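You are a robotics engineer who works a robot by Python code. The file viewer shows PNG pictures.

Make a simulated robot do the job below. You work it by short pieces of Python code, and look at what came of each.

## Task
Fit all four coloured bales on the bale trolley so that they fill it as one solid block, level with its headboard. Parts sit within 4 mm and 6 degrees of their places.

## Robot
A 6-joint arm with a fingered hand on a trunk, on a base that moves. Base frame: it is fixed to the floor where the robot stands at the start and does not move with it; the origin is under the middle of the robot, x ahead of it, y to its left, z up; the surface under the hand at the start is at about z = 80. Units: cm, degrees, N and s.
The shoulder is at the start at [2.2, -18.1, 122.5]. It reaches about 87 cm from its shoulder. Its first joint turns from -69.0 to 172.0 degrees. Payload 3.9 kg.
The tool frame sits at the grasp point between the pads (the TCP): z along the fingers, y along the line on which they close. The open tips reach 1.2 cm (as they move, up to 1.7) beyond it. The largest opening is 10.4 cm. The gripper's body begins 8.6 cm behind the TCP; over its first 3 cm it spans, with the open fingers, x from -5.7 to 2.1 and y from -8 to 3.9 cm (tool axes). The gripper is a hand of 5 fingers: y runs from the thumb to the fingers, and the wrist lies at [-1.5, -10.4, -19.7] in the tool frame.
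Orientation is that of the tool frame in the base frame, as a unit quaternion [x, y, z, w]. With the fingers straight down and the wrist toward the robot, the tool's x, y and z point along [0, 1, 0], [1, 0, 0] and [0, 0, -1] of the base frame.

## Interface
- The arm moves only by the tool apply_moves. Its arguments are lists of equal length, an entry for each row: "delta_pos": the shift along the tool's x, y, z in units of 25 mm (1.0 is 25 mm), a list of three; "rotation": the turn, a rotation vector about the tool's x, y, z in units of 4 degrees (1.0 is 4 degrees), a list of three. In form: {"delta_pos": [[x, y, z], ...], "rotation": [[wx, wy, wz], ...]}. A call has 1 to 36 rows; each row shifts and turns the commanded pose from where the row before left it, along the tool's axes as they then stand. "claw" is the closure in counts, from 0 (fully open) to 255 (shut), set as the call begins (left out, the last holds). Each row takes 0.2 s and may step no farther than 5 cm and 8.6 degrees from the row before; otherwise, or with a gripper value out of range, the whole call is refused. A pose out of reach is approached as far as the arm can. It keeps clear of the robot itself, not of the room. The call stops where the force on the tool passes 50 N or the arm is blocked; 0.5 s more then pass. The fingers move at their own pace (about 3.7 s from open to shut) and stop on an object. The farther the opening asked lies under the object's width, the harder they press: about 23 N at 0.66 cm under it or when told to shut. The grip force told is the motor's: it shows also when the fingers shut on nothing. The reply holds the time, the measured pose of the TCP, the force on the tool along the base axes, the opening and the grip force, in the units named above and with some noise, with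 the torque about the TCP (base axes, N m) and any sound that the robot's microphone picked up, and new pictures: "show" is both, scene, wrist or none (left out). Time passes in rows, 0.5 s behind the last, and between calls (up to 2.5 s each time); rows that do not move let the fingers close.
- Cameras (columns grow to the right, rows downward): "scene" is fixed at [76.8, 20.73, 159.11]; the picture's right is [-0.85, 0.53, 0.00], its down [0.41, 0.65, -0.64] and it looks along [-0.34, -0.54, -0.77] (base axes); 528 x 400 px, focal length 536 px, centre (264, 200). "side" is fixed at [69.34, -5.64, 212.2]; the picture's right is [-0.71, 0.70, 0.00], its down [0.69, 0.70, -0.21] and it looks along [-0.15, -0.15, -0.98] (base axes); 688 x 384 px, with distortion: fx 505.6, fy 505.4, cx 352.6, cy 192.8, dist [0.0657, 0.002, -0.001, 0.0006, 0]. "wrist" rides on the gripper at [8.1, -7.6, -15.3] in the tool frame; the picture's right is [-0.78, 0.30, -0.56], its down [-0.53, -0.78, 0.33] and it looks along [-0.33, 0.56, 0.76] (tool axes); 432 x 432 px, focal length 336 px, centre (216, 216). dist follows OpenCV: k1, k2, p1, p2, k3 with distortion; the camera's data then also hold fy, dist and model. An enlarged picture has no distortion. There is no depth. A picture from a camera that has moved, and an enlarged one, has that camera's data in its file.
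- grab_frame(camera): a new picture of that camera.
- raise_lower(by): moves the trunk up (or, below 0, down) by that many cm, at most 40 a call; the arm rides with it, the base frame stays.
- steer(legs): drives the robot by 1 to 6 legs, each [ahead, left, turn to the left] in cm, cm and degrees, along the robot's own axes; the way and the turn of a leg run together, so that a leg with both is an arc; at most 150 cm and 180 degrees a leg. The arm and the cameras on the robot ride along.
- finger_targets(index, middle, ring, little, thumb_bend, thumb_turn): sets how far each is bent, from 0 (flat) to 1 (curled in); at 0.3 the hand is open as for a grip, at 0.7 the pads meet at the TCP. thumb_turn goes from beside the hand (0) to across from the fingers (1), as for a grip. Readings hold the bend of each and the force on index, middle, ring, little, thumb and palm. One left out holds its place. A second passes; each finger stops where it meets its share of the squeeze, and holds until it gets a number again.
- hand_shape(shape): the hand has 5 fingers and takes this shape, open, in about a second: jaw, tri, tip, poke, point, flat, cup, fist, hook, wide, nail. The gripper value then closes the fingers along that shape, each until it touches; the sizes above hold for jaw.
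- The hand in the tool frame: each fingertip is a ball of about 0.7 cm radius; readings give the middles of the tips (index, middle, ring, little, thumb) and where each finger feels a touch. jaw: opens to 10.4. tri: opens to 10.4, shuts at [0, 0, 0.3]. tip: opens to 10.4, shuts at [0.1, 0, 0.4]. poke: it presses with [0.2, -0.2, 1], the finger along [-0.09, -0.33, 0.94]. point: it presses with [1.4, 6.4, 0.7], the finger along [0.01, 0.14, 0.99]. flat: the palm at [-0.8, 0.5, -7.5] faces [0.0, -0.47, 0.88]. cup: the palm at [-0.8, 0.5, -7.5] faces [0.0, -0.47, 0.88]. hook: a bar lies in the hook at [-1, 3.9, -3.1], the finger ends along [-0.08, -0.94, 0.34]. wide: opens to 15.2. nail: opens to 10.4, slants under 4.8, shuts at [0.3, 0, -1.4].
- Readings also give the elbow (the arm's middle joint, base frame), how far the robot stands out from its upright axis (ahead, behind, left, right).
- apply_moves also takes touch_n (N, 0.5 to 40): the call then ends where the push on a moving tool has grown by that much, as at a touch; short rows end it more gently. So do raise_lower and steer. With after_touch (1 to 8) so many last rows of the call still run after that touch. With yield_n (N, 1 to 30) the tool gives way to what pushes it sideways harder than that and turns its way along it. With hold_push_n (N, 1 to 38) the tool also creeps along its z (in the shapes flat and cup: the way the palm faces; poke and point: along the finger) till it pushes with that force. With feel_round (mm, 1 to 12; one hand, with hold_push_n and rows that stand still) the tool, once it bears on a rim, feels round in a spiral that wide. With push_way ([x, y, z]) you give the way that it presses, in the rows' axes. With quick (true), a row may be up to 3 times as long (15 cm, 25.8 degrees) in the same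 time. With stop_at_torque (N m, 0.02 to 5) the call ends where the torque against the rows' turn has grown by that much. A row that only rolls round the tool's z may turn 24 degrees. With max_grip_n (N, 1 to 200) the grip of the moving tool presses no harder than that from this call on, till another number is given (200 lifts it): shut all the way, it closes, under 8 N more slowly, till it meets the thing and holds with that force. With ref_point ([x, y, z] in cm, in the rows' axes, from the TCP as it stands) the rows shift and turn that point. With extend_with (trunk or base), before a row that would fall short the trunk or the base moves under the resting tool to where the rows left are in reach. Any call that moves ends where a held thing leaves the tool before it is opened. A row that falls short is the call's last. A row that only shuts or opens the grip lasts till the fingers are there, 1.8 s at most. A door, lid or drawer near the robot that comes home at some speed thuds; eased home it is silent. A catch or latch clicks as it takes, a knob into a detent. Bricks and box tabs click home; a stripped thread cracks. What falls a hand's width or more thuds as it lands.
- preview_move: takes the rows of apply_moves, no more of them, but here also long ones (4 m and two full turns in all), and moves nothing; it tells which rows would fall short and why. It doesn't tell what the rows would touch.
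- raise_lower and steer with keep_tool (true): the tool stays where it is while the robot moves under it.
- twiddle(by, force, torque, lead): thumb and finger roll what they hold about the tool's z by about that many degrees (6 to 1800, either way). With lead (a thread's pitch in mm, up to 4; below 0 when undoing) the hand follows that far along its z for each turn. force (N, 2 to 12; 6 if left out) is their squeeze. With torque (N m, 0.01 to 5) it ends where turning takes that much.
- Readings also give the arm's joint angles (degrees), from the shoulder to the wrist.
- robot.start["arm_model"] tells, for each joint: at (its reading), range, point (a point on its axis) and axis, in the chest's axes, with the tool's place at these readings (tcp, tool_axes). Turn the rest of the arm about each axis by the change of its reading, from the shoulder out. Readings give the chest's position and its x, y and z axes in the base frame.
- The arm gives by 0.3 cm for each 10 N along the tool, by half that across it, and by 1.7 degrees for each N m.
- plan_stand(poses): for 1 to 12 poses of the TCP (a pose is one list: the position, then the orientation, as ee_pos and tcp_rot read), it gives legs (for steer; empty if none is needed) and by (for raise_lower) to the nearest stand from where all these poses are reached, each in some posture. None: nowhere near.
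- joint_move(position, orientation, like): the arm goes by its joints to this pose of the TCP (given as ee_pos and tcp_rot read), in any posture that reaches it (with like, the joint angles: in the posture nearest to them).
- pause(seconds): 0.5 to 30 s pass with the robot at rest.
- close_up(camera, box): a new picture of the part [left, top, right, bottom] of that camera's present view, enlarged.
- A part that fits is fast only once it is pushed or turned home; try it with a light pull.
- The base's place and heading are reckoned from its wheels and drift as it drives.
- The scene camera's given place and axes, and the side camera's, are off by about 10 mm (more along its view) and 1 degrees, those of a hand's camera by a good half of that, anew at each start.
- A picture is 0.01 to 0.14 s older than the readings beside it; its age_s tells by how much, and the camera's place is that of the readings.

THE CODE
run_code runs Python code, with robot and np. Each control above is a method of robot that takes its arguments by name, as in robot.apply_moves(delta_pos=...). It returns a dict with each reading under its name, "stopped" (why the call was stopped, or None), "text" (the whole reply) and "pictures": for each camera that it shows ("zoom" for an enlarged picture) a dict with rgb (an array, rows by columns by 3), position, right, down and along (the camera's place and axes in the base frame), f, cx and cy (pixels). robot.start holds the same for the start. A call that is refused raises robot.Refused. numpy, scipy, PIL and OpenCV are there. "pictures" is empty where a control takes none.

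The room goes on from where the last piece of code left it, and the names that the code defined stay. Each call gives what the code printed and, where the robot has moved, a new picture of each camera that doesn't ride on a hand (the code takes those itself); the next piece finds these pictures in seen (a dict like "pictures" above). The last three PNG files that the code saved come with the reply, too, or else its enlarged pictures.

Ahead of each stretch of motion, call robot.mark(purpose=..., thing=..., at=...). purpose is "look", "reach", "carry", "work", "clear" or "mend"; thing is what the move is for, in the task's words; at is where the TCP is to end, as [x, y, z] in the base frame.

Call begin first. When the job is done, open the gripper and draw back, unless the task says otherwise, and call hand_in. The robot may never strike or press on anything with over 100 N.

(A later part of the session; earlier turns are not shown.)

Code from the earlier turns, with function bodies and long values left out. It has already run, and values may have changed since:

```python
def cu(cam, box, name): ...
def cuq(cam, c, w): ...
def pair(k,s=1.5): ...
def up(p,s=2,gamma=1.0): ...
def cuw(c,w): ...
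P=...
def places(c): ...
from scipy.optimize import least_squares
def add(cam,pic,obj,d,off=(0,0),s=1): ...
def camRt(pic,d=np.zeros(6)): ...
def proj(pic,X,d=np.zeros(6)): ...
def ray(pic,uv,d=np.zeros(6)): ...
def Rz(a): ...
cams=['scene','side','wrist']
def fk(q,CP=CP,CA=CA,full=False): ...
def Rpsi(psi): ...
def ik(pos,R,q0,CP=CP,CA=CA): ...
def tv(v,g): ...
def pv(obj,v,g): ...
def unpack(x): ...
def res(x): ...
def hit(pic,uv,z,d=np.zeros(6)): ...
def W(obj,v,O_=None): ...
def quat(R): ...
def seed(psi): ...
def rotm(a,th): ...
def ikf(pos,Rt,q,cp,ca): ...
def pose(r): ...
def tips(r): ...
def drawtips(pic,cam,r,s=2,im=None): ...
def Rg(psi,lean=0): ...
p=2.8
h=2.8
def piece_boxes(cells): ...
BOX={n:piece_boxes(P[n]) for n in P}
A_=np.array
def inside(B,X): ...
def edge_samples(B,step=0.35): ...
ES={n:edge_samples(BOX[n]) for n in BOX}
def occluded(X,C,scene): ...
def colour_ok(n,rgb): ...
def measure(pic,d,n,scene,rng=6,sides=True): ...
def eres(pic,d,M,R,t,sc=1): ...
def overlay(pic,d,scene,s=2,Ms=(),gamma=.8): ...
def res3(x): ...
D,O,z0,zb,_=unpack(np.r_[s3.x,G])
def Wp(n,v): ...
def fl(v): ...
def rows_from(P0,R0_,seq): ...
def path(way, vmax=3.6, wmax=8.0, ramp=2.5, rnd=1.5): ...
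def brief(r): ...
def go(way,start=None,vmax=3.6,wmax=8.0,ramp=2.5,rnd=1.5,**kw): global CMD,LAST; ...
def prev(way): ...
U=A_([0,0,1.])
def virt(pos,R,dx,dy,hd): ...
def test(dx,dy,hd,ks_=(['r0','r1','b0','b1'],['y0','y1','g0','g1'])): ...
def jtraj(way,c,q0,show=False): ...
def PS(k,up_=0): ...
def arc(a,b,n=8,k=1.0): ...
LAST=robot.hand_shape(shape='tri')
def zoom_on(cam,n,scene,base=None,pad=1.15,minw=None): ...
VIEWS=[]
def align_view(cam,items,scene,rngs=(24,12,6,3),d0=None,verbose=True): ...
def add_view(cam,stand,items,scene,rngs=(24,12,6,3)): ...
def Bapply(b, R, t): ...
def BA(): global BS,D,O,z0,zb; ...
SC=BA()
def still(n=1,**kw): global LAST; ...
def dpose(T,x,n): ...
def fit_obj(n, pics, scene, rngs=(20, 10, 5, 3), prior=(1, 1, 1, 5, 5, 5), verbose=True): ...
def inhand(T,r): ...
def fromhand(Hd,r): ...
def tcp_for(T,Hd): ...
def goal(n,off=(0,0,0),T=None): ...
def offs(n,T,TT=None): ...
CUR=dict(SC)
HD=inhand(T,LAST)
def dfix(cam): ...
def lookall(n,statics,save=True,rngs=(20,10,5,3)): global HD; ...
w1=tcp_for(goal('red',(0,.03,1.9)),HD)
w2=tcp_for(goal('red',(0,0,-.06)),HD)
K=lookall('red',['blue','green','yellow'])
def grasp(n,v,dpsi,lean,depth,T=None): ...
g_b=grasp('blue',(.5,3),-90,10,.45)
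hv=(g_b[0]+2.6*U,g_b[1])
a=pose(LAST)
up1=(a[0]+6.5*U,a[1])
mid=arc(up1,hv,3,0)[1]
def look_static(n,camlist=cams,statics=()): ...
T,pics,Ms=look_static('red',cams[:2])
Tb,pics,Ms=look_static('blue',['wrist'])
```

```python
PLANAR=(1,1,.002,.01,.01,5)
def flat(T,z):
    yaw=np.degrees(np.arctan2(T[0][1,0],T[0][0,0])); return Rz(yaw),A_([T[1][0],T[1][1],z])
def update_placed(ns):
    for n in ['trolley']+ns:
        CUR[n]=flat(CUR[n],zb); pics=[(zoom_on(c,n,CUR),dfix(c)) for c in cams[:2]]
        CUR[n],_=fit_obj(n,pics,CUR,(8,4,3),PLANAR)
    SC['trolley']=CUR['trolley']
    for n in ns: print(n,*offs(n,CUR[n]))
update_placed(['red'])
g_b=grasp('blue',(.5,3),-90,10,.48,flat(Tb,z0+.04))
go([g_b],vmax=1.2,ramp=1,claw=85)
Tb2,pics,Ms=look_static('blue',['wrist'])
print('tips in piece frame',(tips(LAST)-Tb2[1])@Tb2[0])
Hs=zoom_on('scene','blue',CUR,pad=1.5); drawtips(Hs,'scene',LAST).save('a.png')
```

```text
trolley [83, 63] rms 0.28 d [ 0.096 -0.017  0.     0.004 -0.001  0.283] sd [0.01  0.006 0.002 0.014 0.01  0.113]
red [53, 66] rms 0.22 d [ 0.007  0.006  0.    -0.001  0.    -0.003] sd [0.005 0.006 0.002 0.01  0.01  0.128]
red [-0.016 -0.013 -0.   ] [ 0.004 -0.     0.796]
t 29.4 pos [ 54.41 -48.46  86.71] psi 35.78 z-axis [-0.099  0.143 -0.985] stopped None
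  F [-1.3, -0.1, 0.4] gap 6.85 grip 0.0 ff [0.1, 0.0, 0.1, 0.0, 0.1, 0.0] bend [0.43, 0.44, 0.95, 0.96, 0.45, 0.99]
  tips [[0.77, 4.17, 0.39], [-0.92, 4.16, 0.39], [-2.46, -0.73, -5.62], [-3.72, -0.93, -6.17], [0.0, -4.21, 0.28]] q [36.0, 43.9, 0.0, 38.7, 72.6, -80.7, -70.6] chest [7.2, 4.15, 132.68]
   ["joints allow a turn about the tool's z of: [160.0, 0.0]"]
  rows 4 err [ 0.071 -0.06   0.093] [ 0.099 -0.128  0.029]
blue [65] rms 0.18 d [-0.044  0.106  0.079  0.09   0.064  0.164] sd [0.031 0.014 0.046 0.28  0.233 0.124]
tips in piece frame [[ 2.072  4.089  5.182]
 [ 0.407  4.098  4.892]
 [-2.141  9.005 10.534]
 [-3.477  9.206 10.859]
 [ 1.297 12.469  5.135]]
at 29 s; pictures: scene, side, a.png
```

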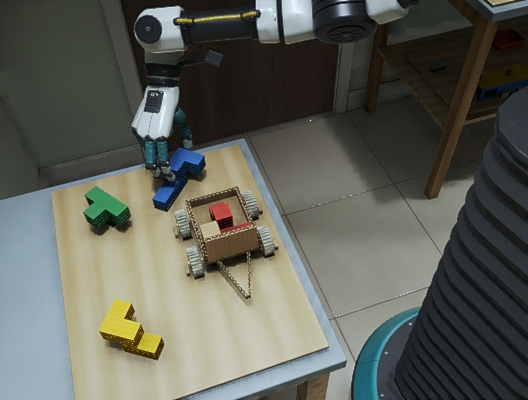

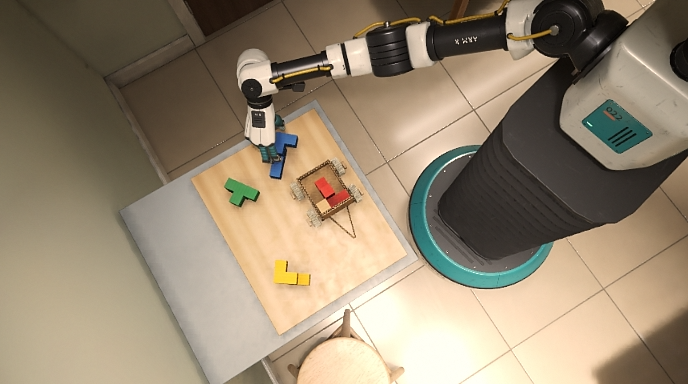

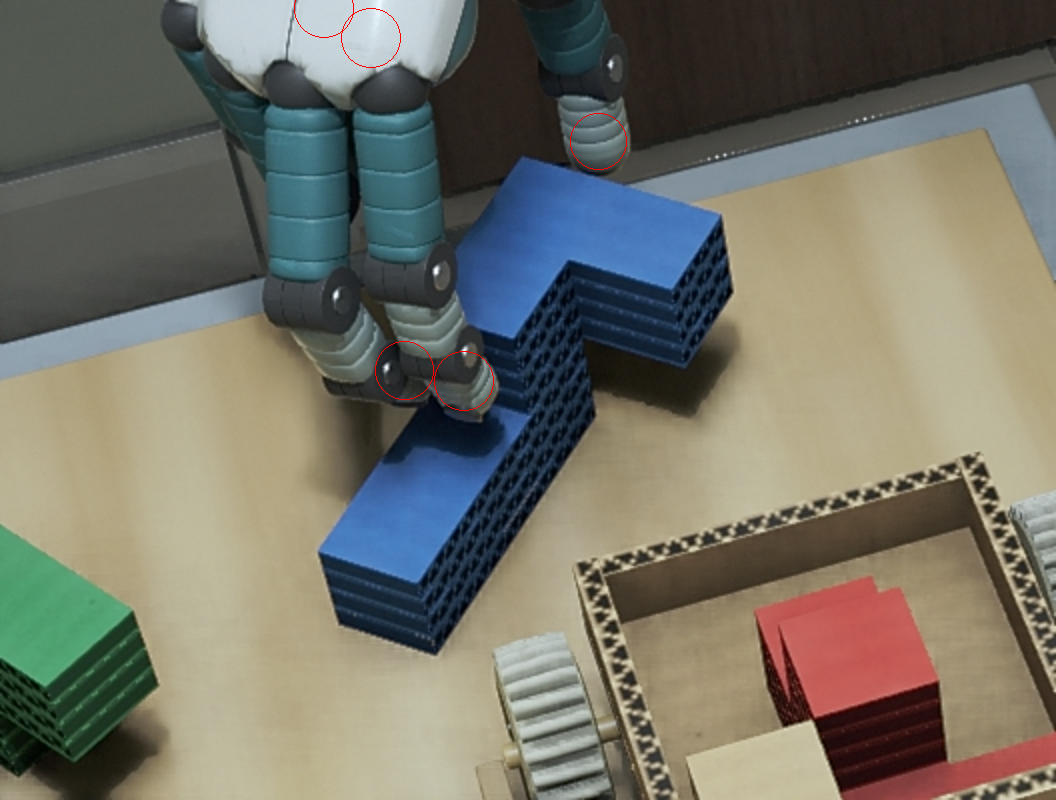

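```python
still(1,claw=255,max_grip_n=10)
Tb3,pics,Ms=look_static('blue',['wrist']); HD=inhand(Tb3,LAST)
print('tips in piece frame',(tips(LAST)-Tb3[1])@Tb3[0])
overlay(*pics[0],{'blue':Tb3},2,Ms).save('a.png')
a=pose(LAST); b=tcp_for(goal('blue',(.2,.3,6.3)),HD)
up1=(A_([*a[0][:2],b[0][2]-3]),a[1]); ar=arc((A_([*a[0][:2],b[0][2]+1.2]),a[1]),(b[0]+.8*U,b[1]),10,0.8)
way=[up1]+ar[:-1]+[b]
prev(way+[tcp_for(goal('blue',(0,0,1.2)),HD)])
def clearance(n,seq,Hd,others):
    o=[]
    for t,R in seq:
        X=(ES[n][:,:3]@Hd[0].T+Hd[1])@R.T+t; m=99
        for k in others:
            Y=(X-CUR[k][1])@CUR[k][0]
            for l,u in BOX[k]: m=min(m,np.linalg.norm(np.maximum(0,np.maximum(l-Y,Y-u)),axis=1).min())
        o.append(round(float(m),1))
    return o
print(clearance('blue',path([a]+way,3,7),HD,['trolley','red','green']))
```

```text
t 31.1 pos [ 54.39 -48.44  86.73] psi 35.78 z-axis [-0.1    0.141 -0.985] stopped None
  F [0.4, 0.8, 1.1] gap 4.89 grip 9.9 ff [4.3, 5.2, 0.0, 0.0, 9.3, 0.0] bend [0.5, 0.51, 0.99, 1.0, 0.51, 1.0]
  tips [[0.84, 3.16, 0.41], [-0.76, 3.19, 0.39], [-2.44, -0.73, -6.09], [-3.67, -0.79, -6.69], [-0.03, -3.29, 0.28]] q [35.9, 43.9, 0.0, 38.8, 72.6, -80.7, -70.5] chest [7.19, 4.17, 132.68]
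   ['mean force: [0.02, 0.01, 0.14]', 'touch: [[0.79, 2.66, 0.44], [-0.83, 2.73, 0.47], -, -, [-0.01, -2.79, 0.27]]', "joints allow a turn about the tool's z of: [160.0, 0.0]"]
blue [50] rms 0.12 d [-0.07   0.177  0.132  0.772  0.54  -0.247] sd [0.039 0.014 0.063 0.302 0.22  0.151]
tips in piece frame [[ 2.142  5.124  5.131]
 [ 0.559  5.083  4.9  ]
 [-2.142  8.989 11.034]
 [-3.452  9.04  11.434]
 [ 1.218 11.568  5.118]]
every row is in reach
fingertips at the last pose, as now bent (base frame): [[52.3, -31.3, 91.7], [50.7, -30.9, 91.4], [48.9, -26.6, 97.6], [47.8, -26.2, 98.0], [52.9, -24.8, 91.6]]
[4.6, 4.6, 4.6, 5.2, 5.8, 6.3, 6.2, 6.0, 6.0, 5.9, 5.9, 5.8, 5.7, 5.6, 5.5, 5.4, 5.0, 4.4, 3.3, 2.3, 1.6, 1.4, 1.1, 0.8, 0.8]
at 31 s; pictures: scene, side, a.png
```

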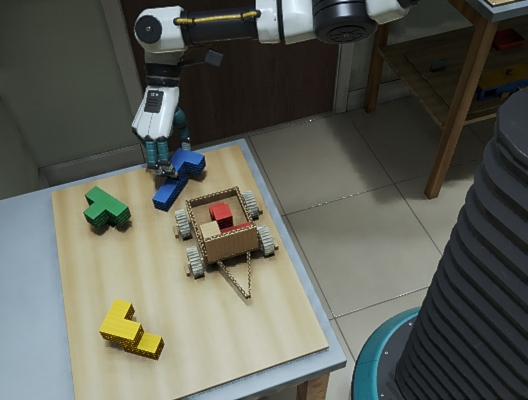

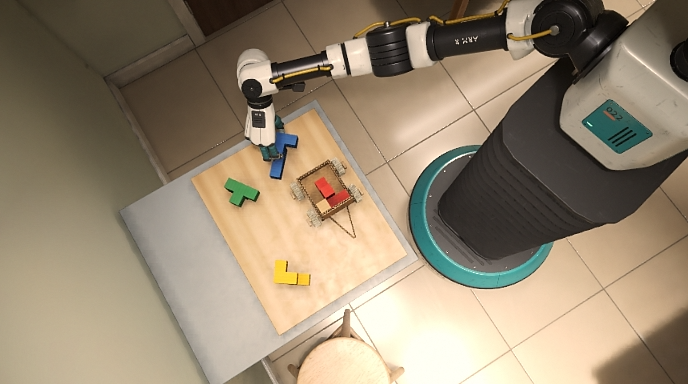

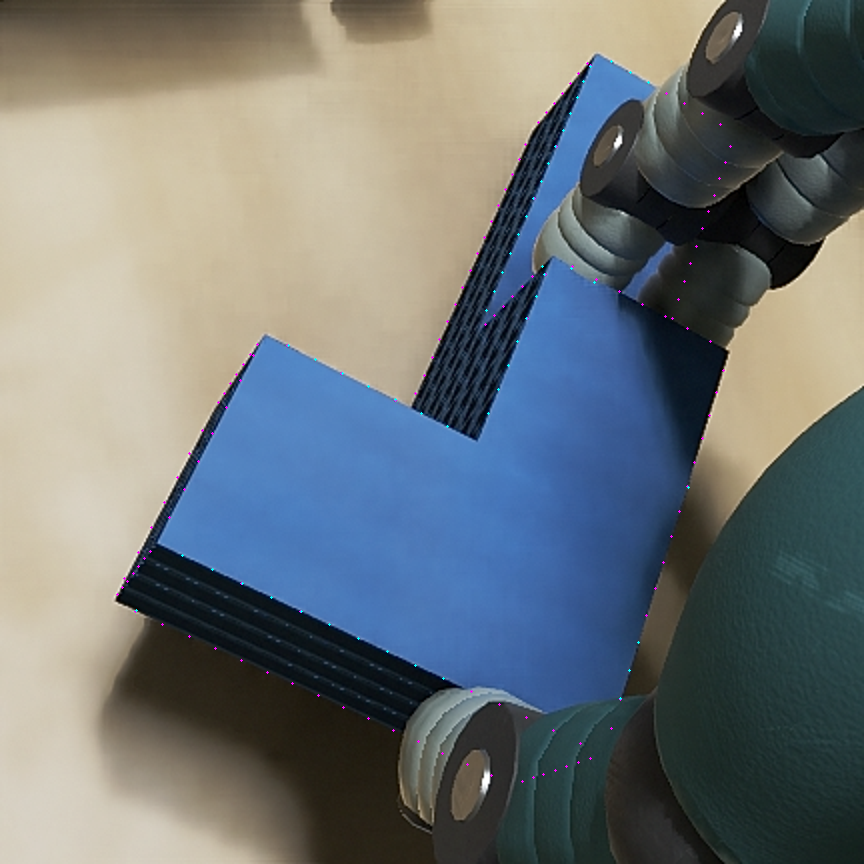

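```python
robot.mark(purpose='carry',thing='blue bale',at=fl(tcp_for(goal('blue',(0,0,1.3)),HD)[0]))
go(way,vmax=3,wmax=7.5)
def lookall(n,statics,save=True,rngs=(20,10,5,3)):
    global HD
    CUR[n]=fromhand(HD,LAST); pics=[]; tiles=[]; keep={}
    for cam in cams:
        base=robot.grab_frame(camera='wrist')['pictures']['wrist'] if cam=='wrist' else None
        zt=zoom_on(cam,['trolley',n],CUR,base); zn=zoom_on(cam,n,CUR,base)
        if cam=='wrist':
            items=[(zt,'trolley')]+[(zoom_on(cam,k,CUR,base),k) for k in statics]
            it,d=align_view(cam,items,CUR,rngs,D[cam]); keep[cam]=(it,d)
        else: d=dfix(cam); it=[]
        pics.append((zn,d)); tiles.append((zt,d,[M for _,k,M in it if k=='trolley']))
    Tw,_=fit_obj(n,pics[2:],CUR,rngs); CUR[n]=Tw; print('  wrist only',*offs(n,Tw))
    Tf,_=fit_obj(n,pics[:2],CUR,(8,4,3)); print('  fixed only',*offs(n,Tf))
    T,Ms=fit_obj(n,pics,CUR,(5,3)); CUR[n]=T; print('  ALL',*offs(n,T))
    fit_obj('trolley',[t[:2] for t in tiles[:2]],CUR,(4,3),PLANAR)
    HD=inhand(T,LAST); print('  tips in piece',((tips(LAST)-T[1])@T[0])[[0,1,4]].round(2).tolist())
    if save:
        for (zt,d,M),f in zip(tiles,('a.png','b.png','c.png')): overlay(zt,d,CUR,2,M).save(f)
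    keep['pics']=pics; keep['tiles']=tiles
    return keep
K=lookall('blue',['red','green','yellow'])
```

```text
t 37.1 pos [ 51.92 -28.27  97.04] psi -102.20 z-axis [ 0.149 -0.03  -0.988] stopped None
  F [0.8, 0.2, -0.4] gap 4.86 grip 9.8 ff [4.8, 5.7, 0.0, 0.0, 10.4, 0.0] bend [0.51, 0.51, 1.0, 1.0, 0.51, 1.0]
  tips [[0.87, 3.18, 0.44], [-0.76, 3.19, 0.39], [-2.48, -0.51, -6.43], [-3.71, -0.58, -7.11], [-0.03, -3.29, 0.28]] q [16.3, -2.6, 0.0, 100.8, -44.0, -111.0, 87.3] chest [7.16, 4.24, 132.69]
   ['touch: [[0.91, 2.7, 0.41], [-0.88, 2.67, 0.43], -, -, [-0.07, -2.78, 0.26]]', "joints allow a turn about the tool's z of: [0.0, -210.0]"]
  rows 24 err [ 0.066 -0.011 -0.089] [0.219 0.213 0.099]
wrist [('trolley', 52), ('red', 9), ('green', 44)] rms 0.19 [ 0.461 -0.108  0.089 -0.067  0.046 -0.018]
blue [60] rms 0.20 d [-0.296 -0.113  0.021  0.278 -0.868 -0.022] sd [0.016 0.016 0.048 0.23  0.284 0.134]
  wrist only [0.405 0.462 6.222] [-0.629  0.529  0.079]
blue [57, 61] rms 0.34 d [ 0.035  0.026 -0.065  0.374  0.003 -0.074] sd [0.012 0.012 0.025 0.185 0.269 0.132]
  fixed only [0.377 0.429 6.159] [-0.992  0.445  0.002]
blue [57, 60, 60] rms 0.79 d [ 0.014  0.    -0.075  0.304  0.181 -0.093] sd [0.013 0.013 0.022 0.165 0.3   0.135]
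  ALL [0.391 0.459 6.149] [-0.886  0.287 -0.017]
trolley [44, 33] rms 0.25 d [ 0.079 -0.013 -0.     0.002 -0.    -0.029] sd [0.037 0.012 0.002 0.011 0.01  0.246]
  tips in piece [[2.45, 5.31, 5.17], [0.83, 5.28, 4.98], [1.48, 11.77, 5.11]]
at 37 s; pictures: scene, side, a.png, b.png, c.png
```

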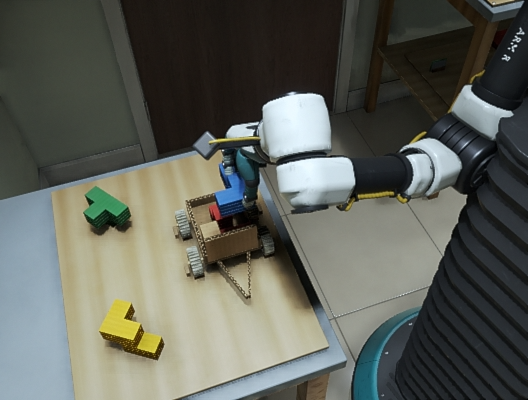

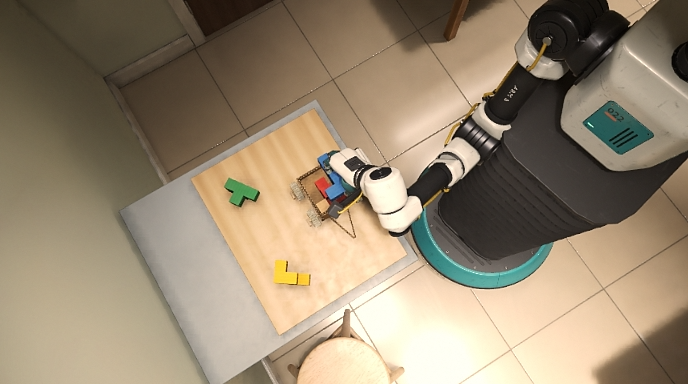

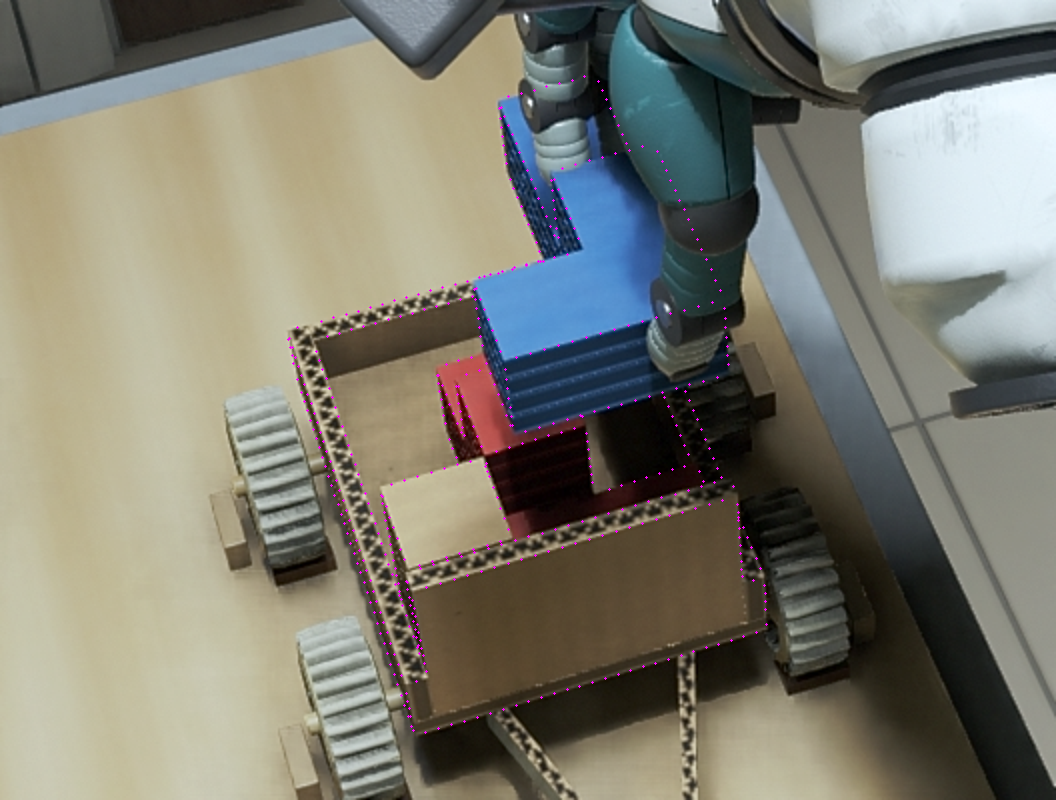

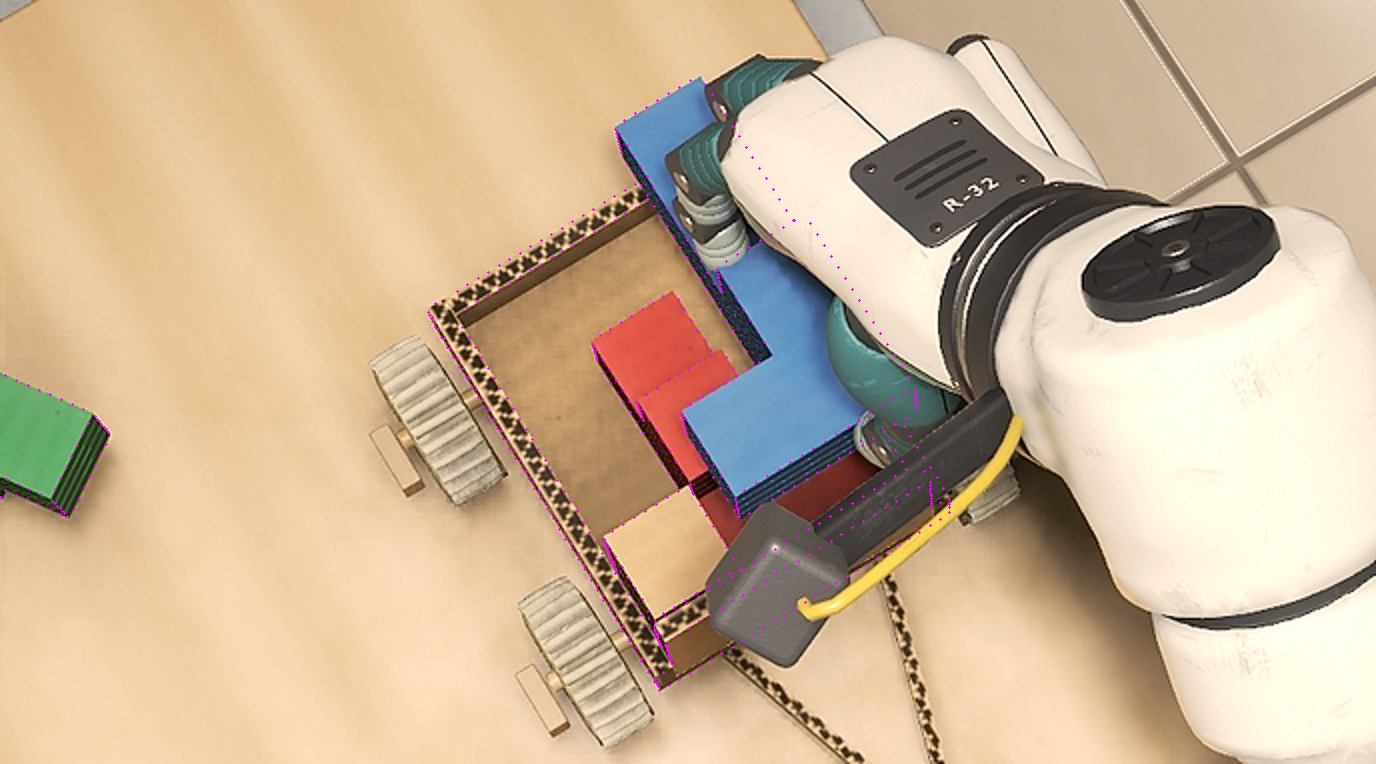

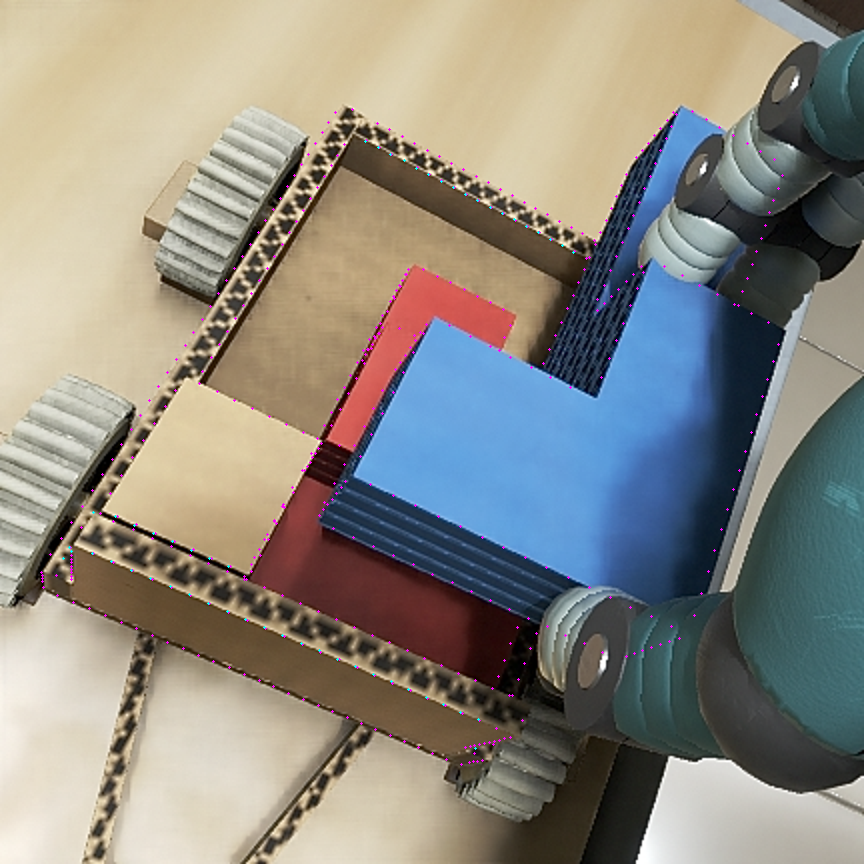

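```python
w1=tcp_for(goal('blue',(.25,.25,5.6)),HD); w2=tcp_for(goal('blue',(.06,.02,3.2)),HD)
go([w1,w2],vmax=.5,wmax=1,ramp=1,touch_n=3)
K=lookall('blue',['red','green','yellow'])
```

```text
t 39.2 pos [ 52.21 -27.88  94.05] psi -102.27 z-axis [ 0.148 -0.046 -0.988] stopped None
  F [-0.3, 0.2, -0.2] gap 4.86 grip 10.0 ff [4.8, 5.5, 0.0, 0.1, 10.2, 0.0] bend [0.51, 0.51, 1.0, 1.0, 0.51, 1.0]
  tips [[0.87, 3.18, 0.44], [-0.76, 3.19, 0.39], [-2.48, -0.51, -6.43], [-3.71, -0.58, -7.11], [0.1, -3.3, 0.32]] q [14.6, -3.7, 0.0, 96.4, -44.7, -106.4, 91.1] chest [7.16, 4.26, 132.69]
   ['touch: [[0.85, 2.71, 0.39], [-0.72, 2.7, 0.38], -, -, [-0.04, -2.83, 0.29]]', "joints allow a turn about the tool's z of: [10.0, -210.0]"]
  rows 8 err [-0.151 -0.002 -0.013] [-0.109 -0.378 -0.084]
wrist [('trolley', 52), ('red', 17), ('green', 43)] rms 0.23 [ 0.134 -0.003  0.219  0.046  0.237  0.027]
blue [64] rms 0.22 d [ 0.195  0.004 -0.009 -0.568  0.023 -0.095] sd [0.015 0.015 0.045 0.225 0.273 0.124]
  wrist only [0.002 0.01  3.179] [ 0.583  0.495 -0.177]
blue [51, 60] rms 0.28 d [-0.005  0.035  0.007  0.498 -0.132  0.131] sd [0.012 0.011 0.028 0.206 0.285 0.131]
  fixed only [ 0.015 -0.023  3.187] [ 0.067  0.514 -0.048]
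blue [52, 61, 65] rms 0.36 d [ 0.     0.029  0.009  0.414 -0.112  0.049] sd [0.01  0.01  0.024 0.184 0.216 0.109]
  ALL [ 0.009 -0.019  3.189] [ 0.154  0.513 -0.129]
trolley [42, 44] rms 0.21 d [ 0.     0.    -0.     0.002 -0.     0.013] sd [0.976 0.22  0.002 0.011 0.01  0.22 ]
  tips in piece [[2.27, 5.22, 5.17], [0.65, 5.2, 4.98], [1.43, 11.7, 5.11]]
at 39 s; pictures: scene, side, a.png, b.png, c.png
```

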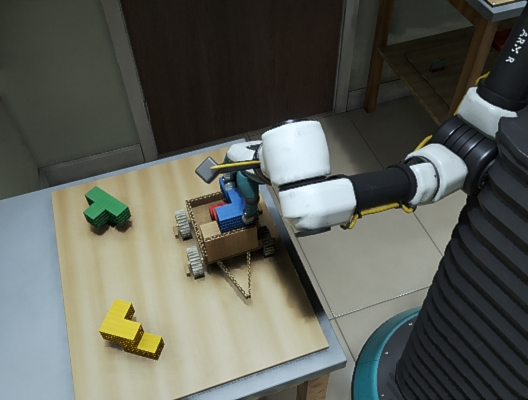

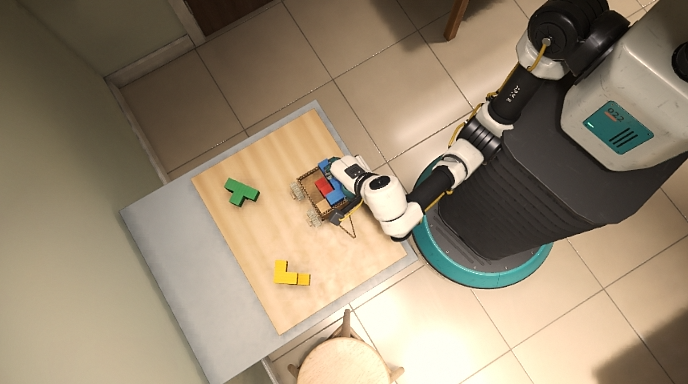

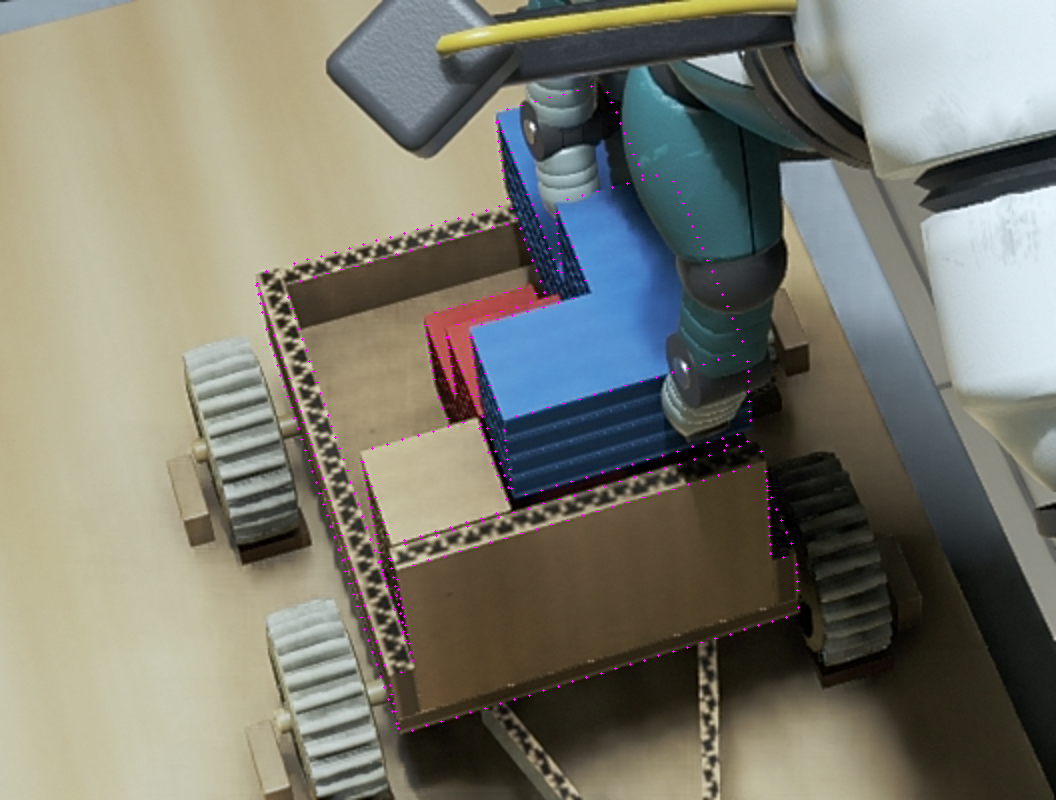

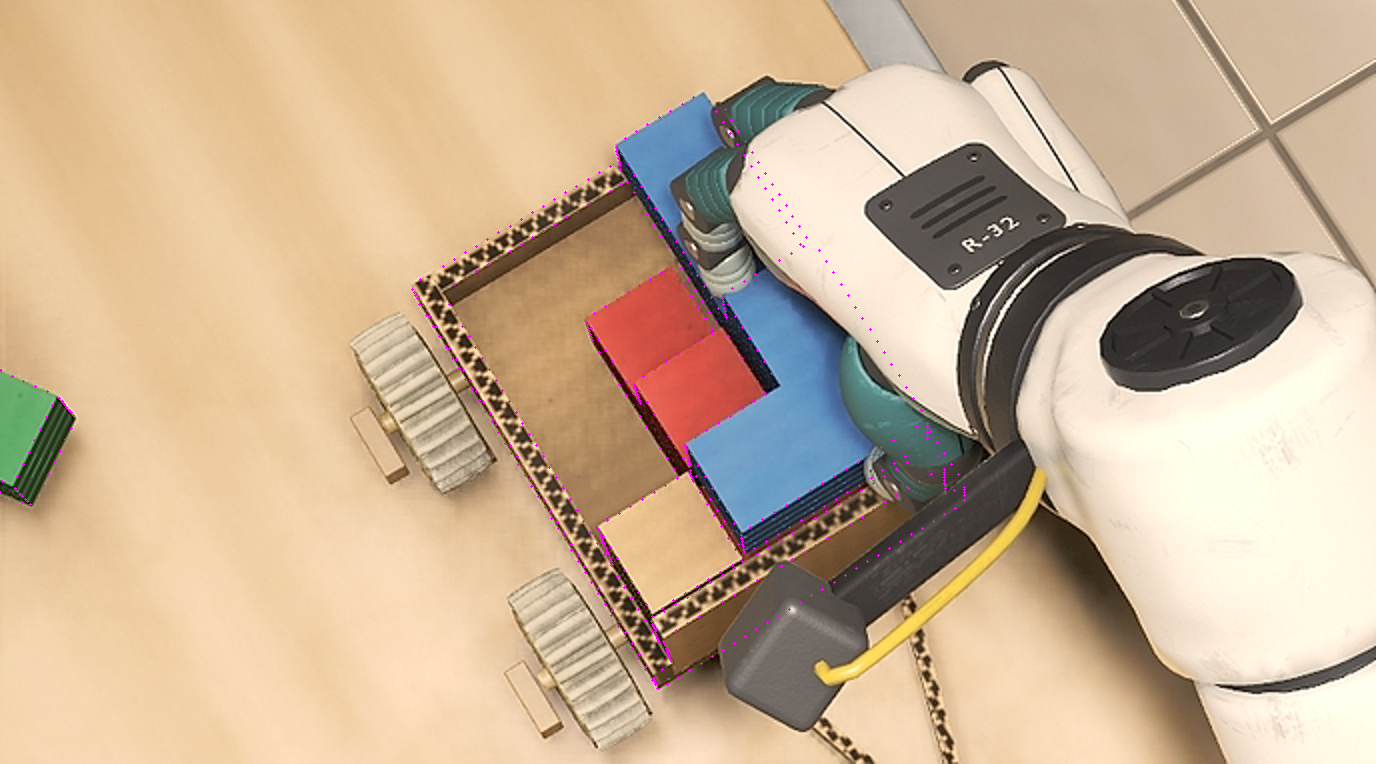

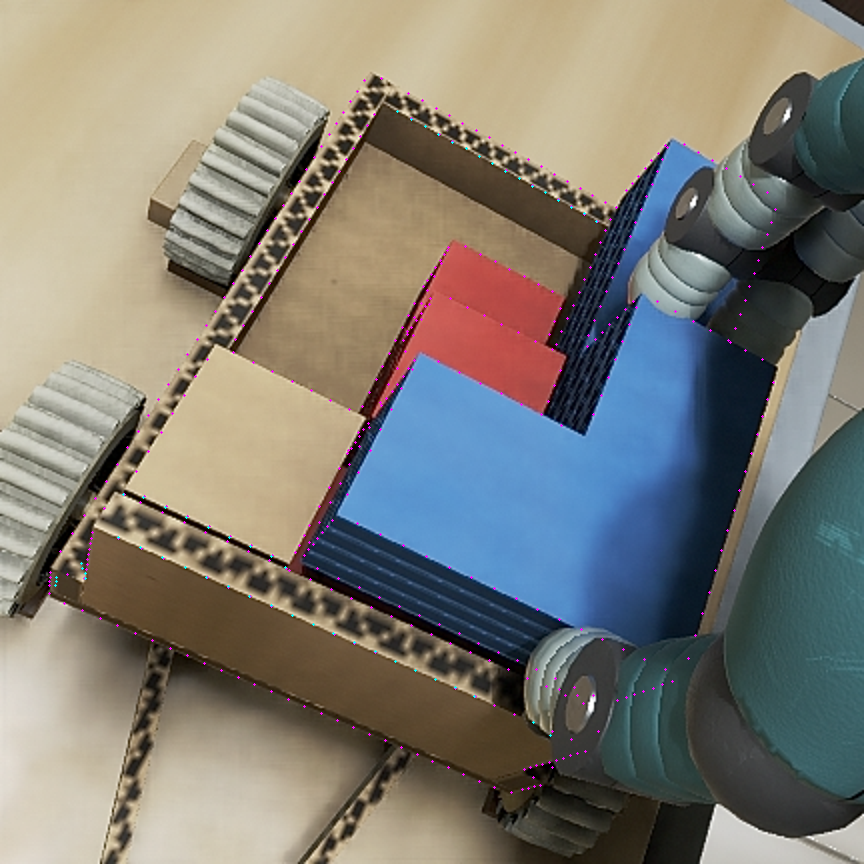

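```python
def shift(v): t,R=pose(LAST); return (t+CUR['trolley'][0]@A_(v,float),R)
o,_=offs('blue',CUR['blue'])
go([shift([0,.01,1.36-o[2]])],vmax=.35,wmax=1,ramp=1,touch_n=3)
K=lookall('blue',['red','green','yellow'])
```

```text
t 40.7 pos [ 52.37 -27.83  93.43] psi -102.28 z-axis [ 0.147 -0.048 -0.988] stopped stopped in row 5: the force on the tool changed by as much as was asked; the commanded pose now lies on the row's line, as far along as the tool got
  F [0.8, -0.4, 0.6] gap 4.89 grip 10.2 ff [4.9, 5.4, 0.1, 0.0, 10.3, 0.0] bend [0.51, 0.51, 1.0, 1.0, 0.51, 1.0]
  tips [[0.87, 3.18, 0.44], [-0.96, 3.23, 0.36], [-2.48, -0.51, -6.43], [-3.71, -0.58, -7.11], [0.1, -3.3, 0.32]] q [14.1, -3.7, 0.0, 95.8, -44.5, -105.5, 91.9] chest [7.16, 4.26, 132.69]
   ['touch: [[0.84, 2.71, 0.44], [-0.9, 2.73, 0.42], -, -, [0.07, -2.81, 0.31]]', "joints allow a turn about the tool's z of: [10.0, -210.0]", "stopped in row 5: the force on the tool changed by as much as was asked; the commanded pose now lies on the row's line, as far along as the tool got"]
  rows 7 err [0.162 0.06  1.209] [-0.114  0.012 -0.009]
wrist [('trolley', 53), ('red', 17), ('green', 43)] rms 0.35 [ 0.358 -0.136  0.208 -0.086 -0.073  0.078]
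blue [46] rms 0.11 d [-0.258  0.088  0.117  0.959  0.267 -0.772] sd [0.021 0.028 0.056 0.23  0.321 0.176]
  wrist only [ 0.132 -0.129  2.694] [-0.605  0.052 -0.913]
blue [47, 58] rms 0.29 d [ 0.047 -0.103 -0.175 -0.598  0.002 -0.149] sd [0.013 0.013 0.027 0.206 0.301 0.139]
  fixed only [ 0.063 -0.04   2.517] [-0.023  0.186 -1.061]
blue [47, 50, 47] rms 0.33 d [ 0.042 -0.099 -0.161 -0.499  0.191 -0.123] sd [0.011 0.011 0.023 0.163 0.273 0.124]
  ALL [ 0.069 -0.042  2.532] [-0.076 -0.02  -1.036]
trolley [42, 44] rms 0.23 d [ 0.001  0.004 -0.     0.002 -0.    -0.015] sd [0.975 0.22  0.002 0.011 0.01  0.209]
  tips in piece [[2.48, 5.3, 5.22], [0.66, 5.21, 5.02], [1.53, 11.76, 5.11]]
at 41 s; pictures: scene, side, a.png, b.png, c.png
```

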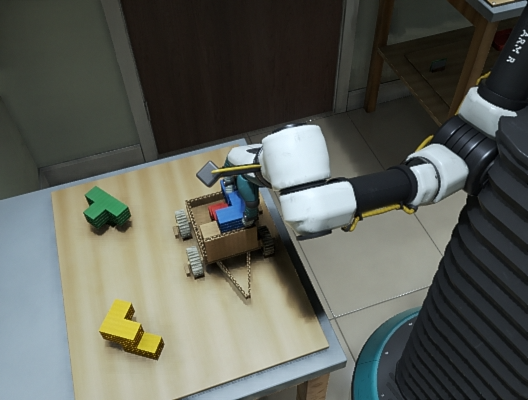

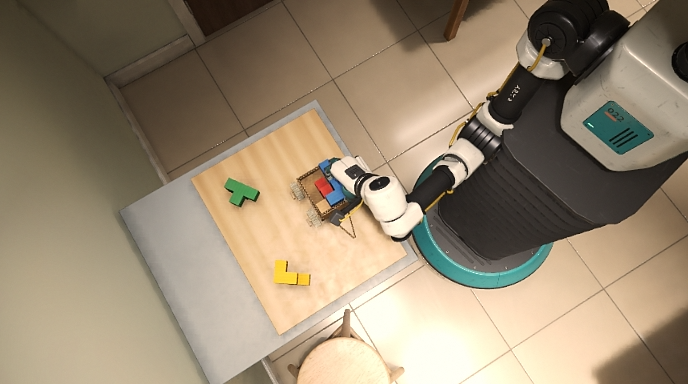

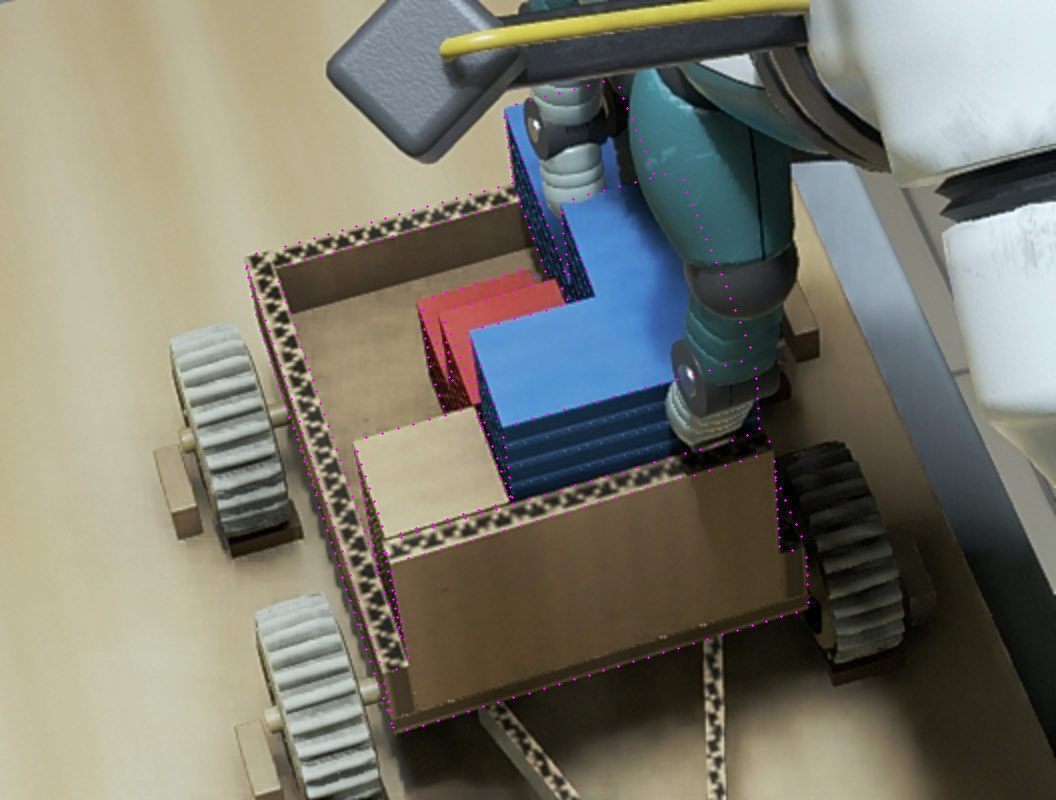

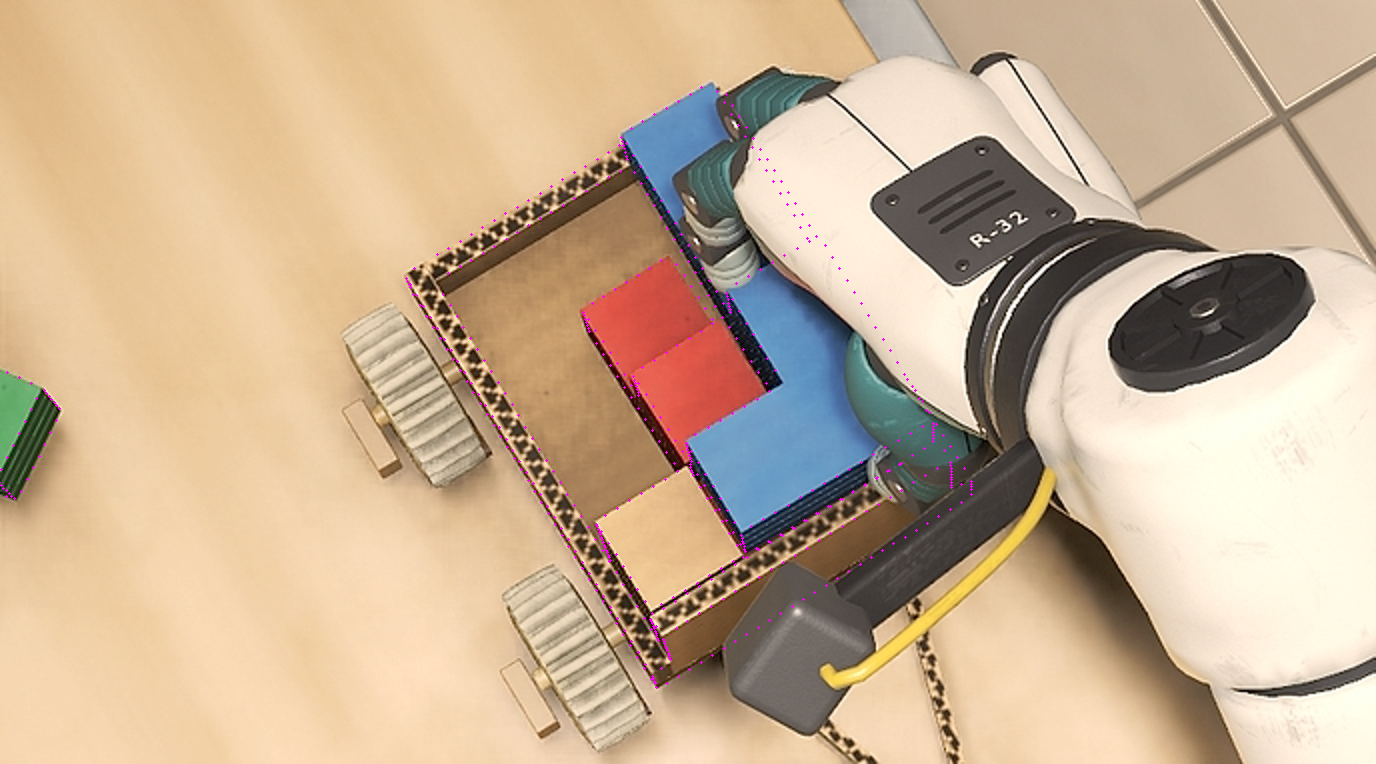

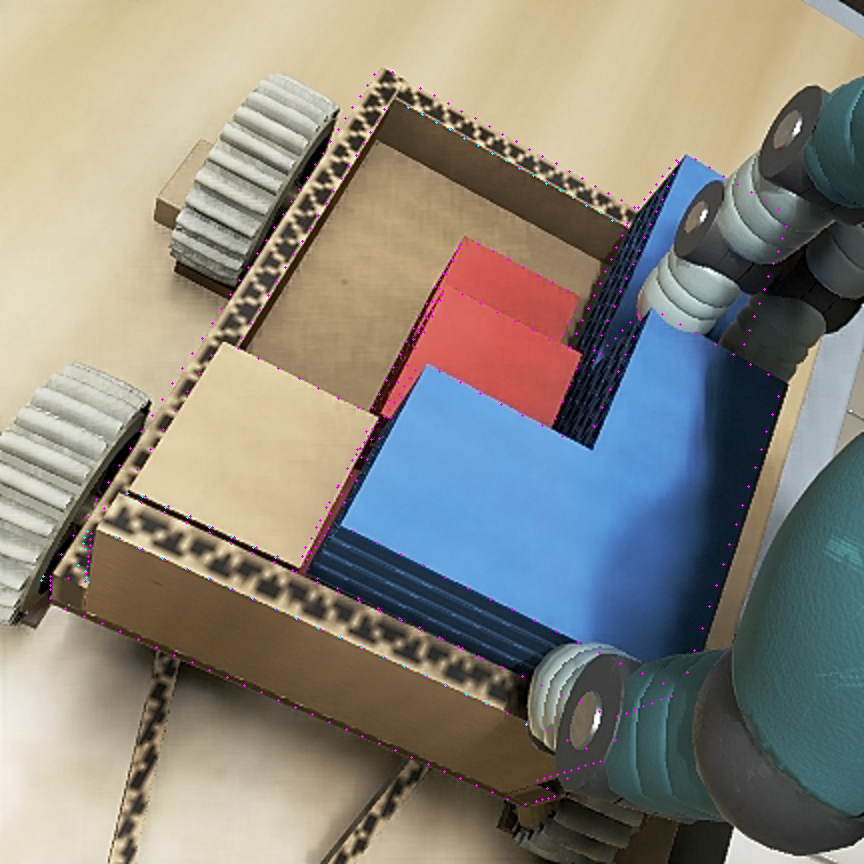

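```python
def joint_fit(held,placed,statics,rngs=(6,4,3),verbose=True):
    # fits wrist view, trolley, placed bales and held bale together
    global HD
    base=robot.grab_frame(camera='wrist')['pictures']['wrist']; objs=['trolley']+placed+([held] if held else [])
    items=[(c,zoom_on(c,n,CUR,base if c=='wrist' else None),n) for c in cams for n in objs]+[('wrist',zoom_on('wrist',n,CUR,base),n) for n in statics]
    items=[i for i in items if i[1] is not None]
    _,dw0=align_view('wrist',[(z,n) for c,z,n in items if c=='wrist' and n!=held],CUR,(20,10,5),D['wrist'],False)
    S0=dict(CUR); DF={c:dfix(c) for c in cams[:2]}
    def un(x):
        S=dict(S0)
        for i,n in enumerate(objs): S[n]=dpose(S0[n],x[6+6*i:12+6*i],n)
        return dict(DF,wrist=dw0+x[:6]),S
    pri=np.r_[[.5]*6,np.concatenate([(1,1,1,5,5,5) if n==held else (.1,.1,.002,.01,.01,1) for n in objs])]
    x=np.zeros(len(pri))
    for rng in rngs:
        d,S=un(x); Ms=[measure(z,d[c],n,S,rng) for c,z,n in items]
        def f(x):
            d,S=un(x); return np.r_[np.concatenate([eres(z,d[c],M,*S[n]) for (c,z,n),M in zip(items,Ms)]),x/pri]
        s=least_squares(f,x,loss='cauchy',f_scale=.7,x_scale=pri); x=s.x
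    d,S=un(x); sd=np.sqrt(np.diag(np.linalg.pinv(s.jac.T@s.jac))); CUR.update(S); SC['trolley']=CUR['trolley']
    print('rms %.2f'%np.sqrt(np.median(s.fun**2)*2.2),[(c[:2],n[0],len(M)) for (c,z,n),M in zip(items,Ms)])
    for i,n in enumerate(objs): print(' ',n,'moved',x[6+6*i:12+6*i],'sd',sd[6+6*i:12+6*i],*(offs(n,S[n]) if n!='trolley' else ()))
    if held: HD=inhand(S[held],LAST)
    return d,items,Ms
d,items,Ms=joint_fit('blue',['red'],['green'])
def corners(n):
    R,t=CUR['trolley']; g=goal(n); o=[]
    V=sorted({(c[0]+i,c[1]+j,c[2]) for c in P[n] for i in (0,1) for j in (0,1)})
    for v in V:
        X=A_(v)*p; a=R.T@(CUR[n][0]@X+CUR[n][1]-t); b=R.T@(g[0]@X+g[1]-t); o.append(np.r_[np.round(b/p),a-b])
    return A_(o)
print(corners('blue')); print(corners('red'))
c=proj(robot.grab_frame(camera='wrist')['pictures']['wrist'],CUR['trolley'][0]@A_([3,1.3,5.6])+CUR['trolley'][1],d['wrist'])[0]
up(cuw(c,100),2,.6).save('a.png')
```

```text
rms 0.26 [('sc', 't', 44), ('sc', 'r', 25), ('sc', 'b', 47), ('si', 't', 44), ('si', 'r', 33), ('si', 'b', 51), ('wr', 't', 56), ('wr', 'r', 18), ('wr', 'b', 50), ('wr', 'g', 43)]
  trolley moved [ 0.24  -0.056 -0.     0.004 -0.001  0.079] sd [0.026 0.008 0.002 0.014 0.01  0.132]
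  red moved [ 0.099 -0.034  0.    -0.     0.    -0.394] sd [0.01  0.008 0.002 0.01  0.01  0.206] [ 0.125 -0.003  0.   ] [0.008 0.    0.323]
  blue moved [ 0.005  0.001 -0.006 -0.066 -0.101 -0.005] sd [0.01  0.012 0.023 0.153 0.226 0.113] [ 0.311 -0.051  2.525] [-0.031  0.094 -1.12 ]
[[ 3.     4.     0.     0.434 -0.09   2.519]
 [ 3.     3.     0.     0.379 -0.089  2.52 ]
 [ 3.     2.     0.     0.324 -0.089  2.522]
 [ 3.     2.     1.     0.329 -0.087  2.522]
 [ 3.     1.     0.     0.27  -0.088  2.523]
 [ 3.     1.     1.     0.274 -0.087  2.523]
 [ 3.     0.     1.     0.22  -0.086  2.525]
 [ 2.     4.     0.     0.434 -0.035  2.523]
 [ 2.     3.     0.     0.38  -0.035  2.525]
 [ 2.     2.     0.     0.325 -0.034  2.526]
 [ 2.     2.     1.     0.33  -0.033  2.526]
 [ 2.     1.     0.     0.27  -0.033  2.528]
 [ 2.     1.     1.     0.275 -0.032  2.528]
 [ 2.     0.     1.     0.22  -0.031  2.53 ]
 [ 1.     1.     1.     0.275  0.023  2.533]
 [ 1.     0.     1.     0.221  0.023  2.534]]
[[ 1.     3.     0.     0.098 -0.014  0.001]
 [ 2.     3.    -0.     0.098  0.002  0.001]
 [ 1.     2.     0.     0.114 -0.014  0.   ]
 [ 1.     2.     1.     0.114 -0.014  0.   ]
 [ 2.     2.     0.     0.114  0.002  0.   ]
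 [ 2.     2.     1.     0.114  0.001  0.   ]
 [ 1.     1.     0.     0.129 -0.014 -0.   ]
 [ 1.     1.     1.     0.129 -0.014 -0.   ]
 [ 2.     1.     0.     0.129  0.002 -0.   ]
 [ 2.     1.     1.     0.129  0.002 -0.   ]
 [ 3.     1.    -0.     0.129  0.018 -0.   ]
 [ 1.    -0.     0.     0.145 -0.014 -0.   ]
 [ 2.    -0.     0.     0.145  0.002 -0.   ]
 [ 3.    -0.     0.     0.145  0.018 -0.   ]]
at 41 s; pictures: a.png
```

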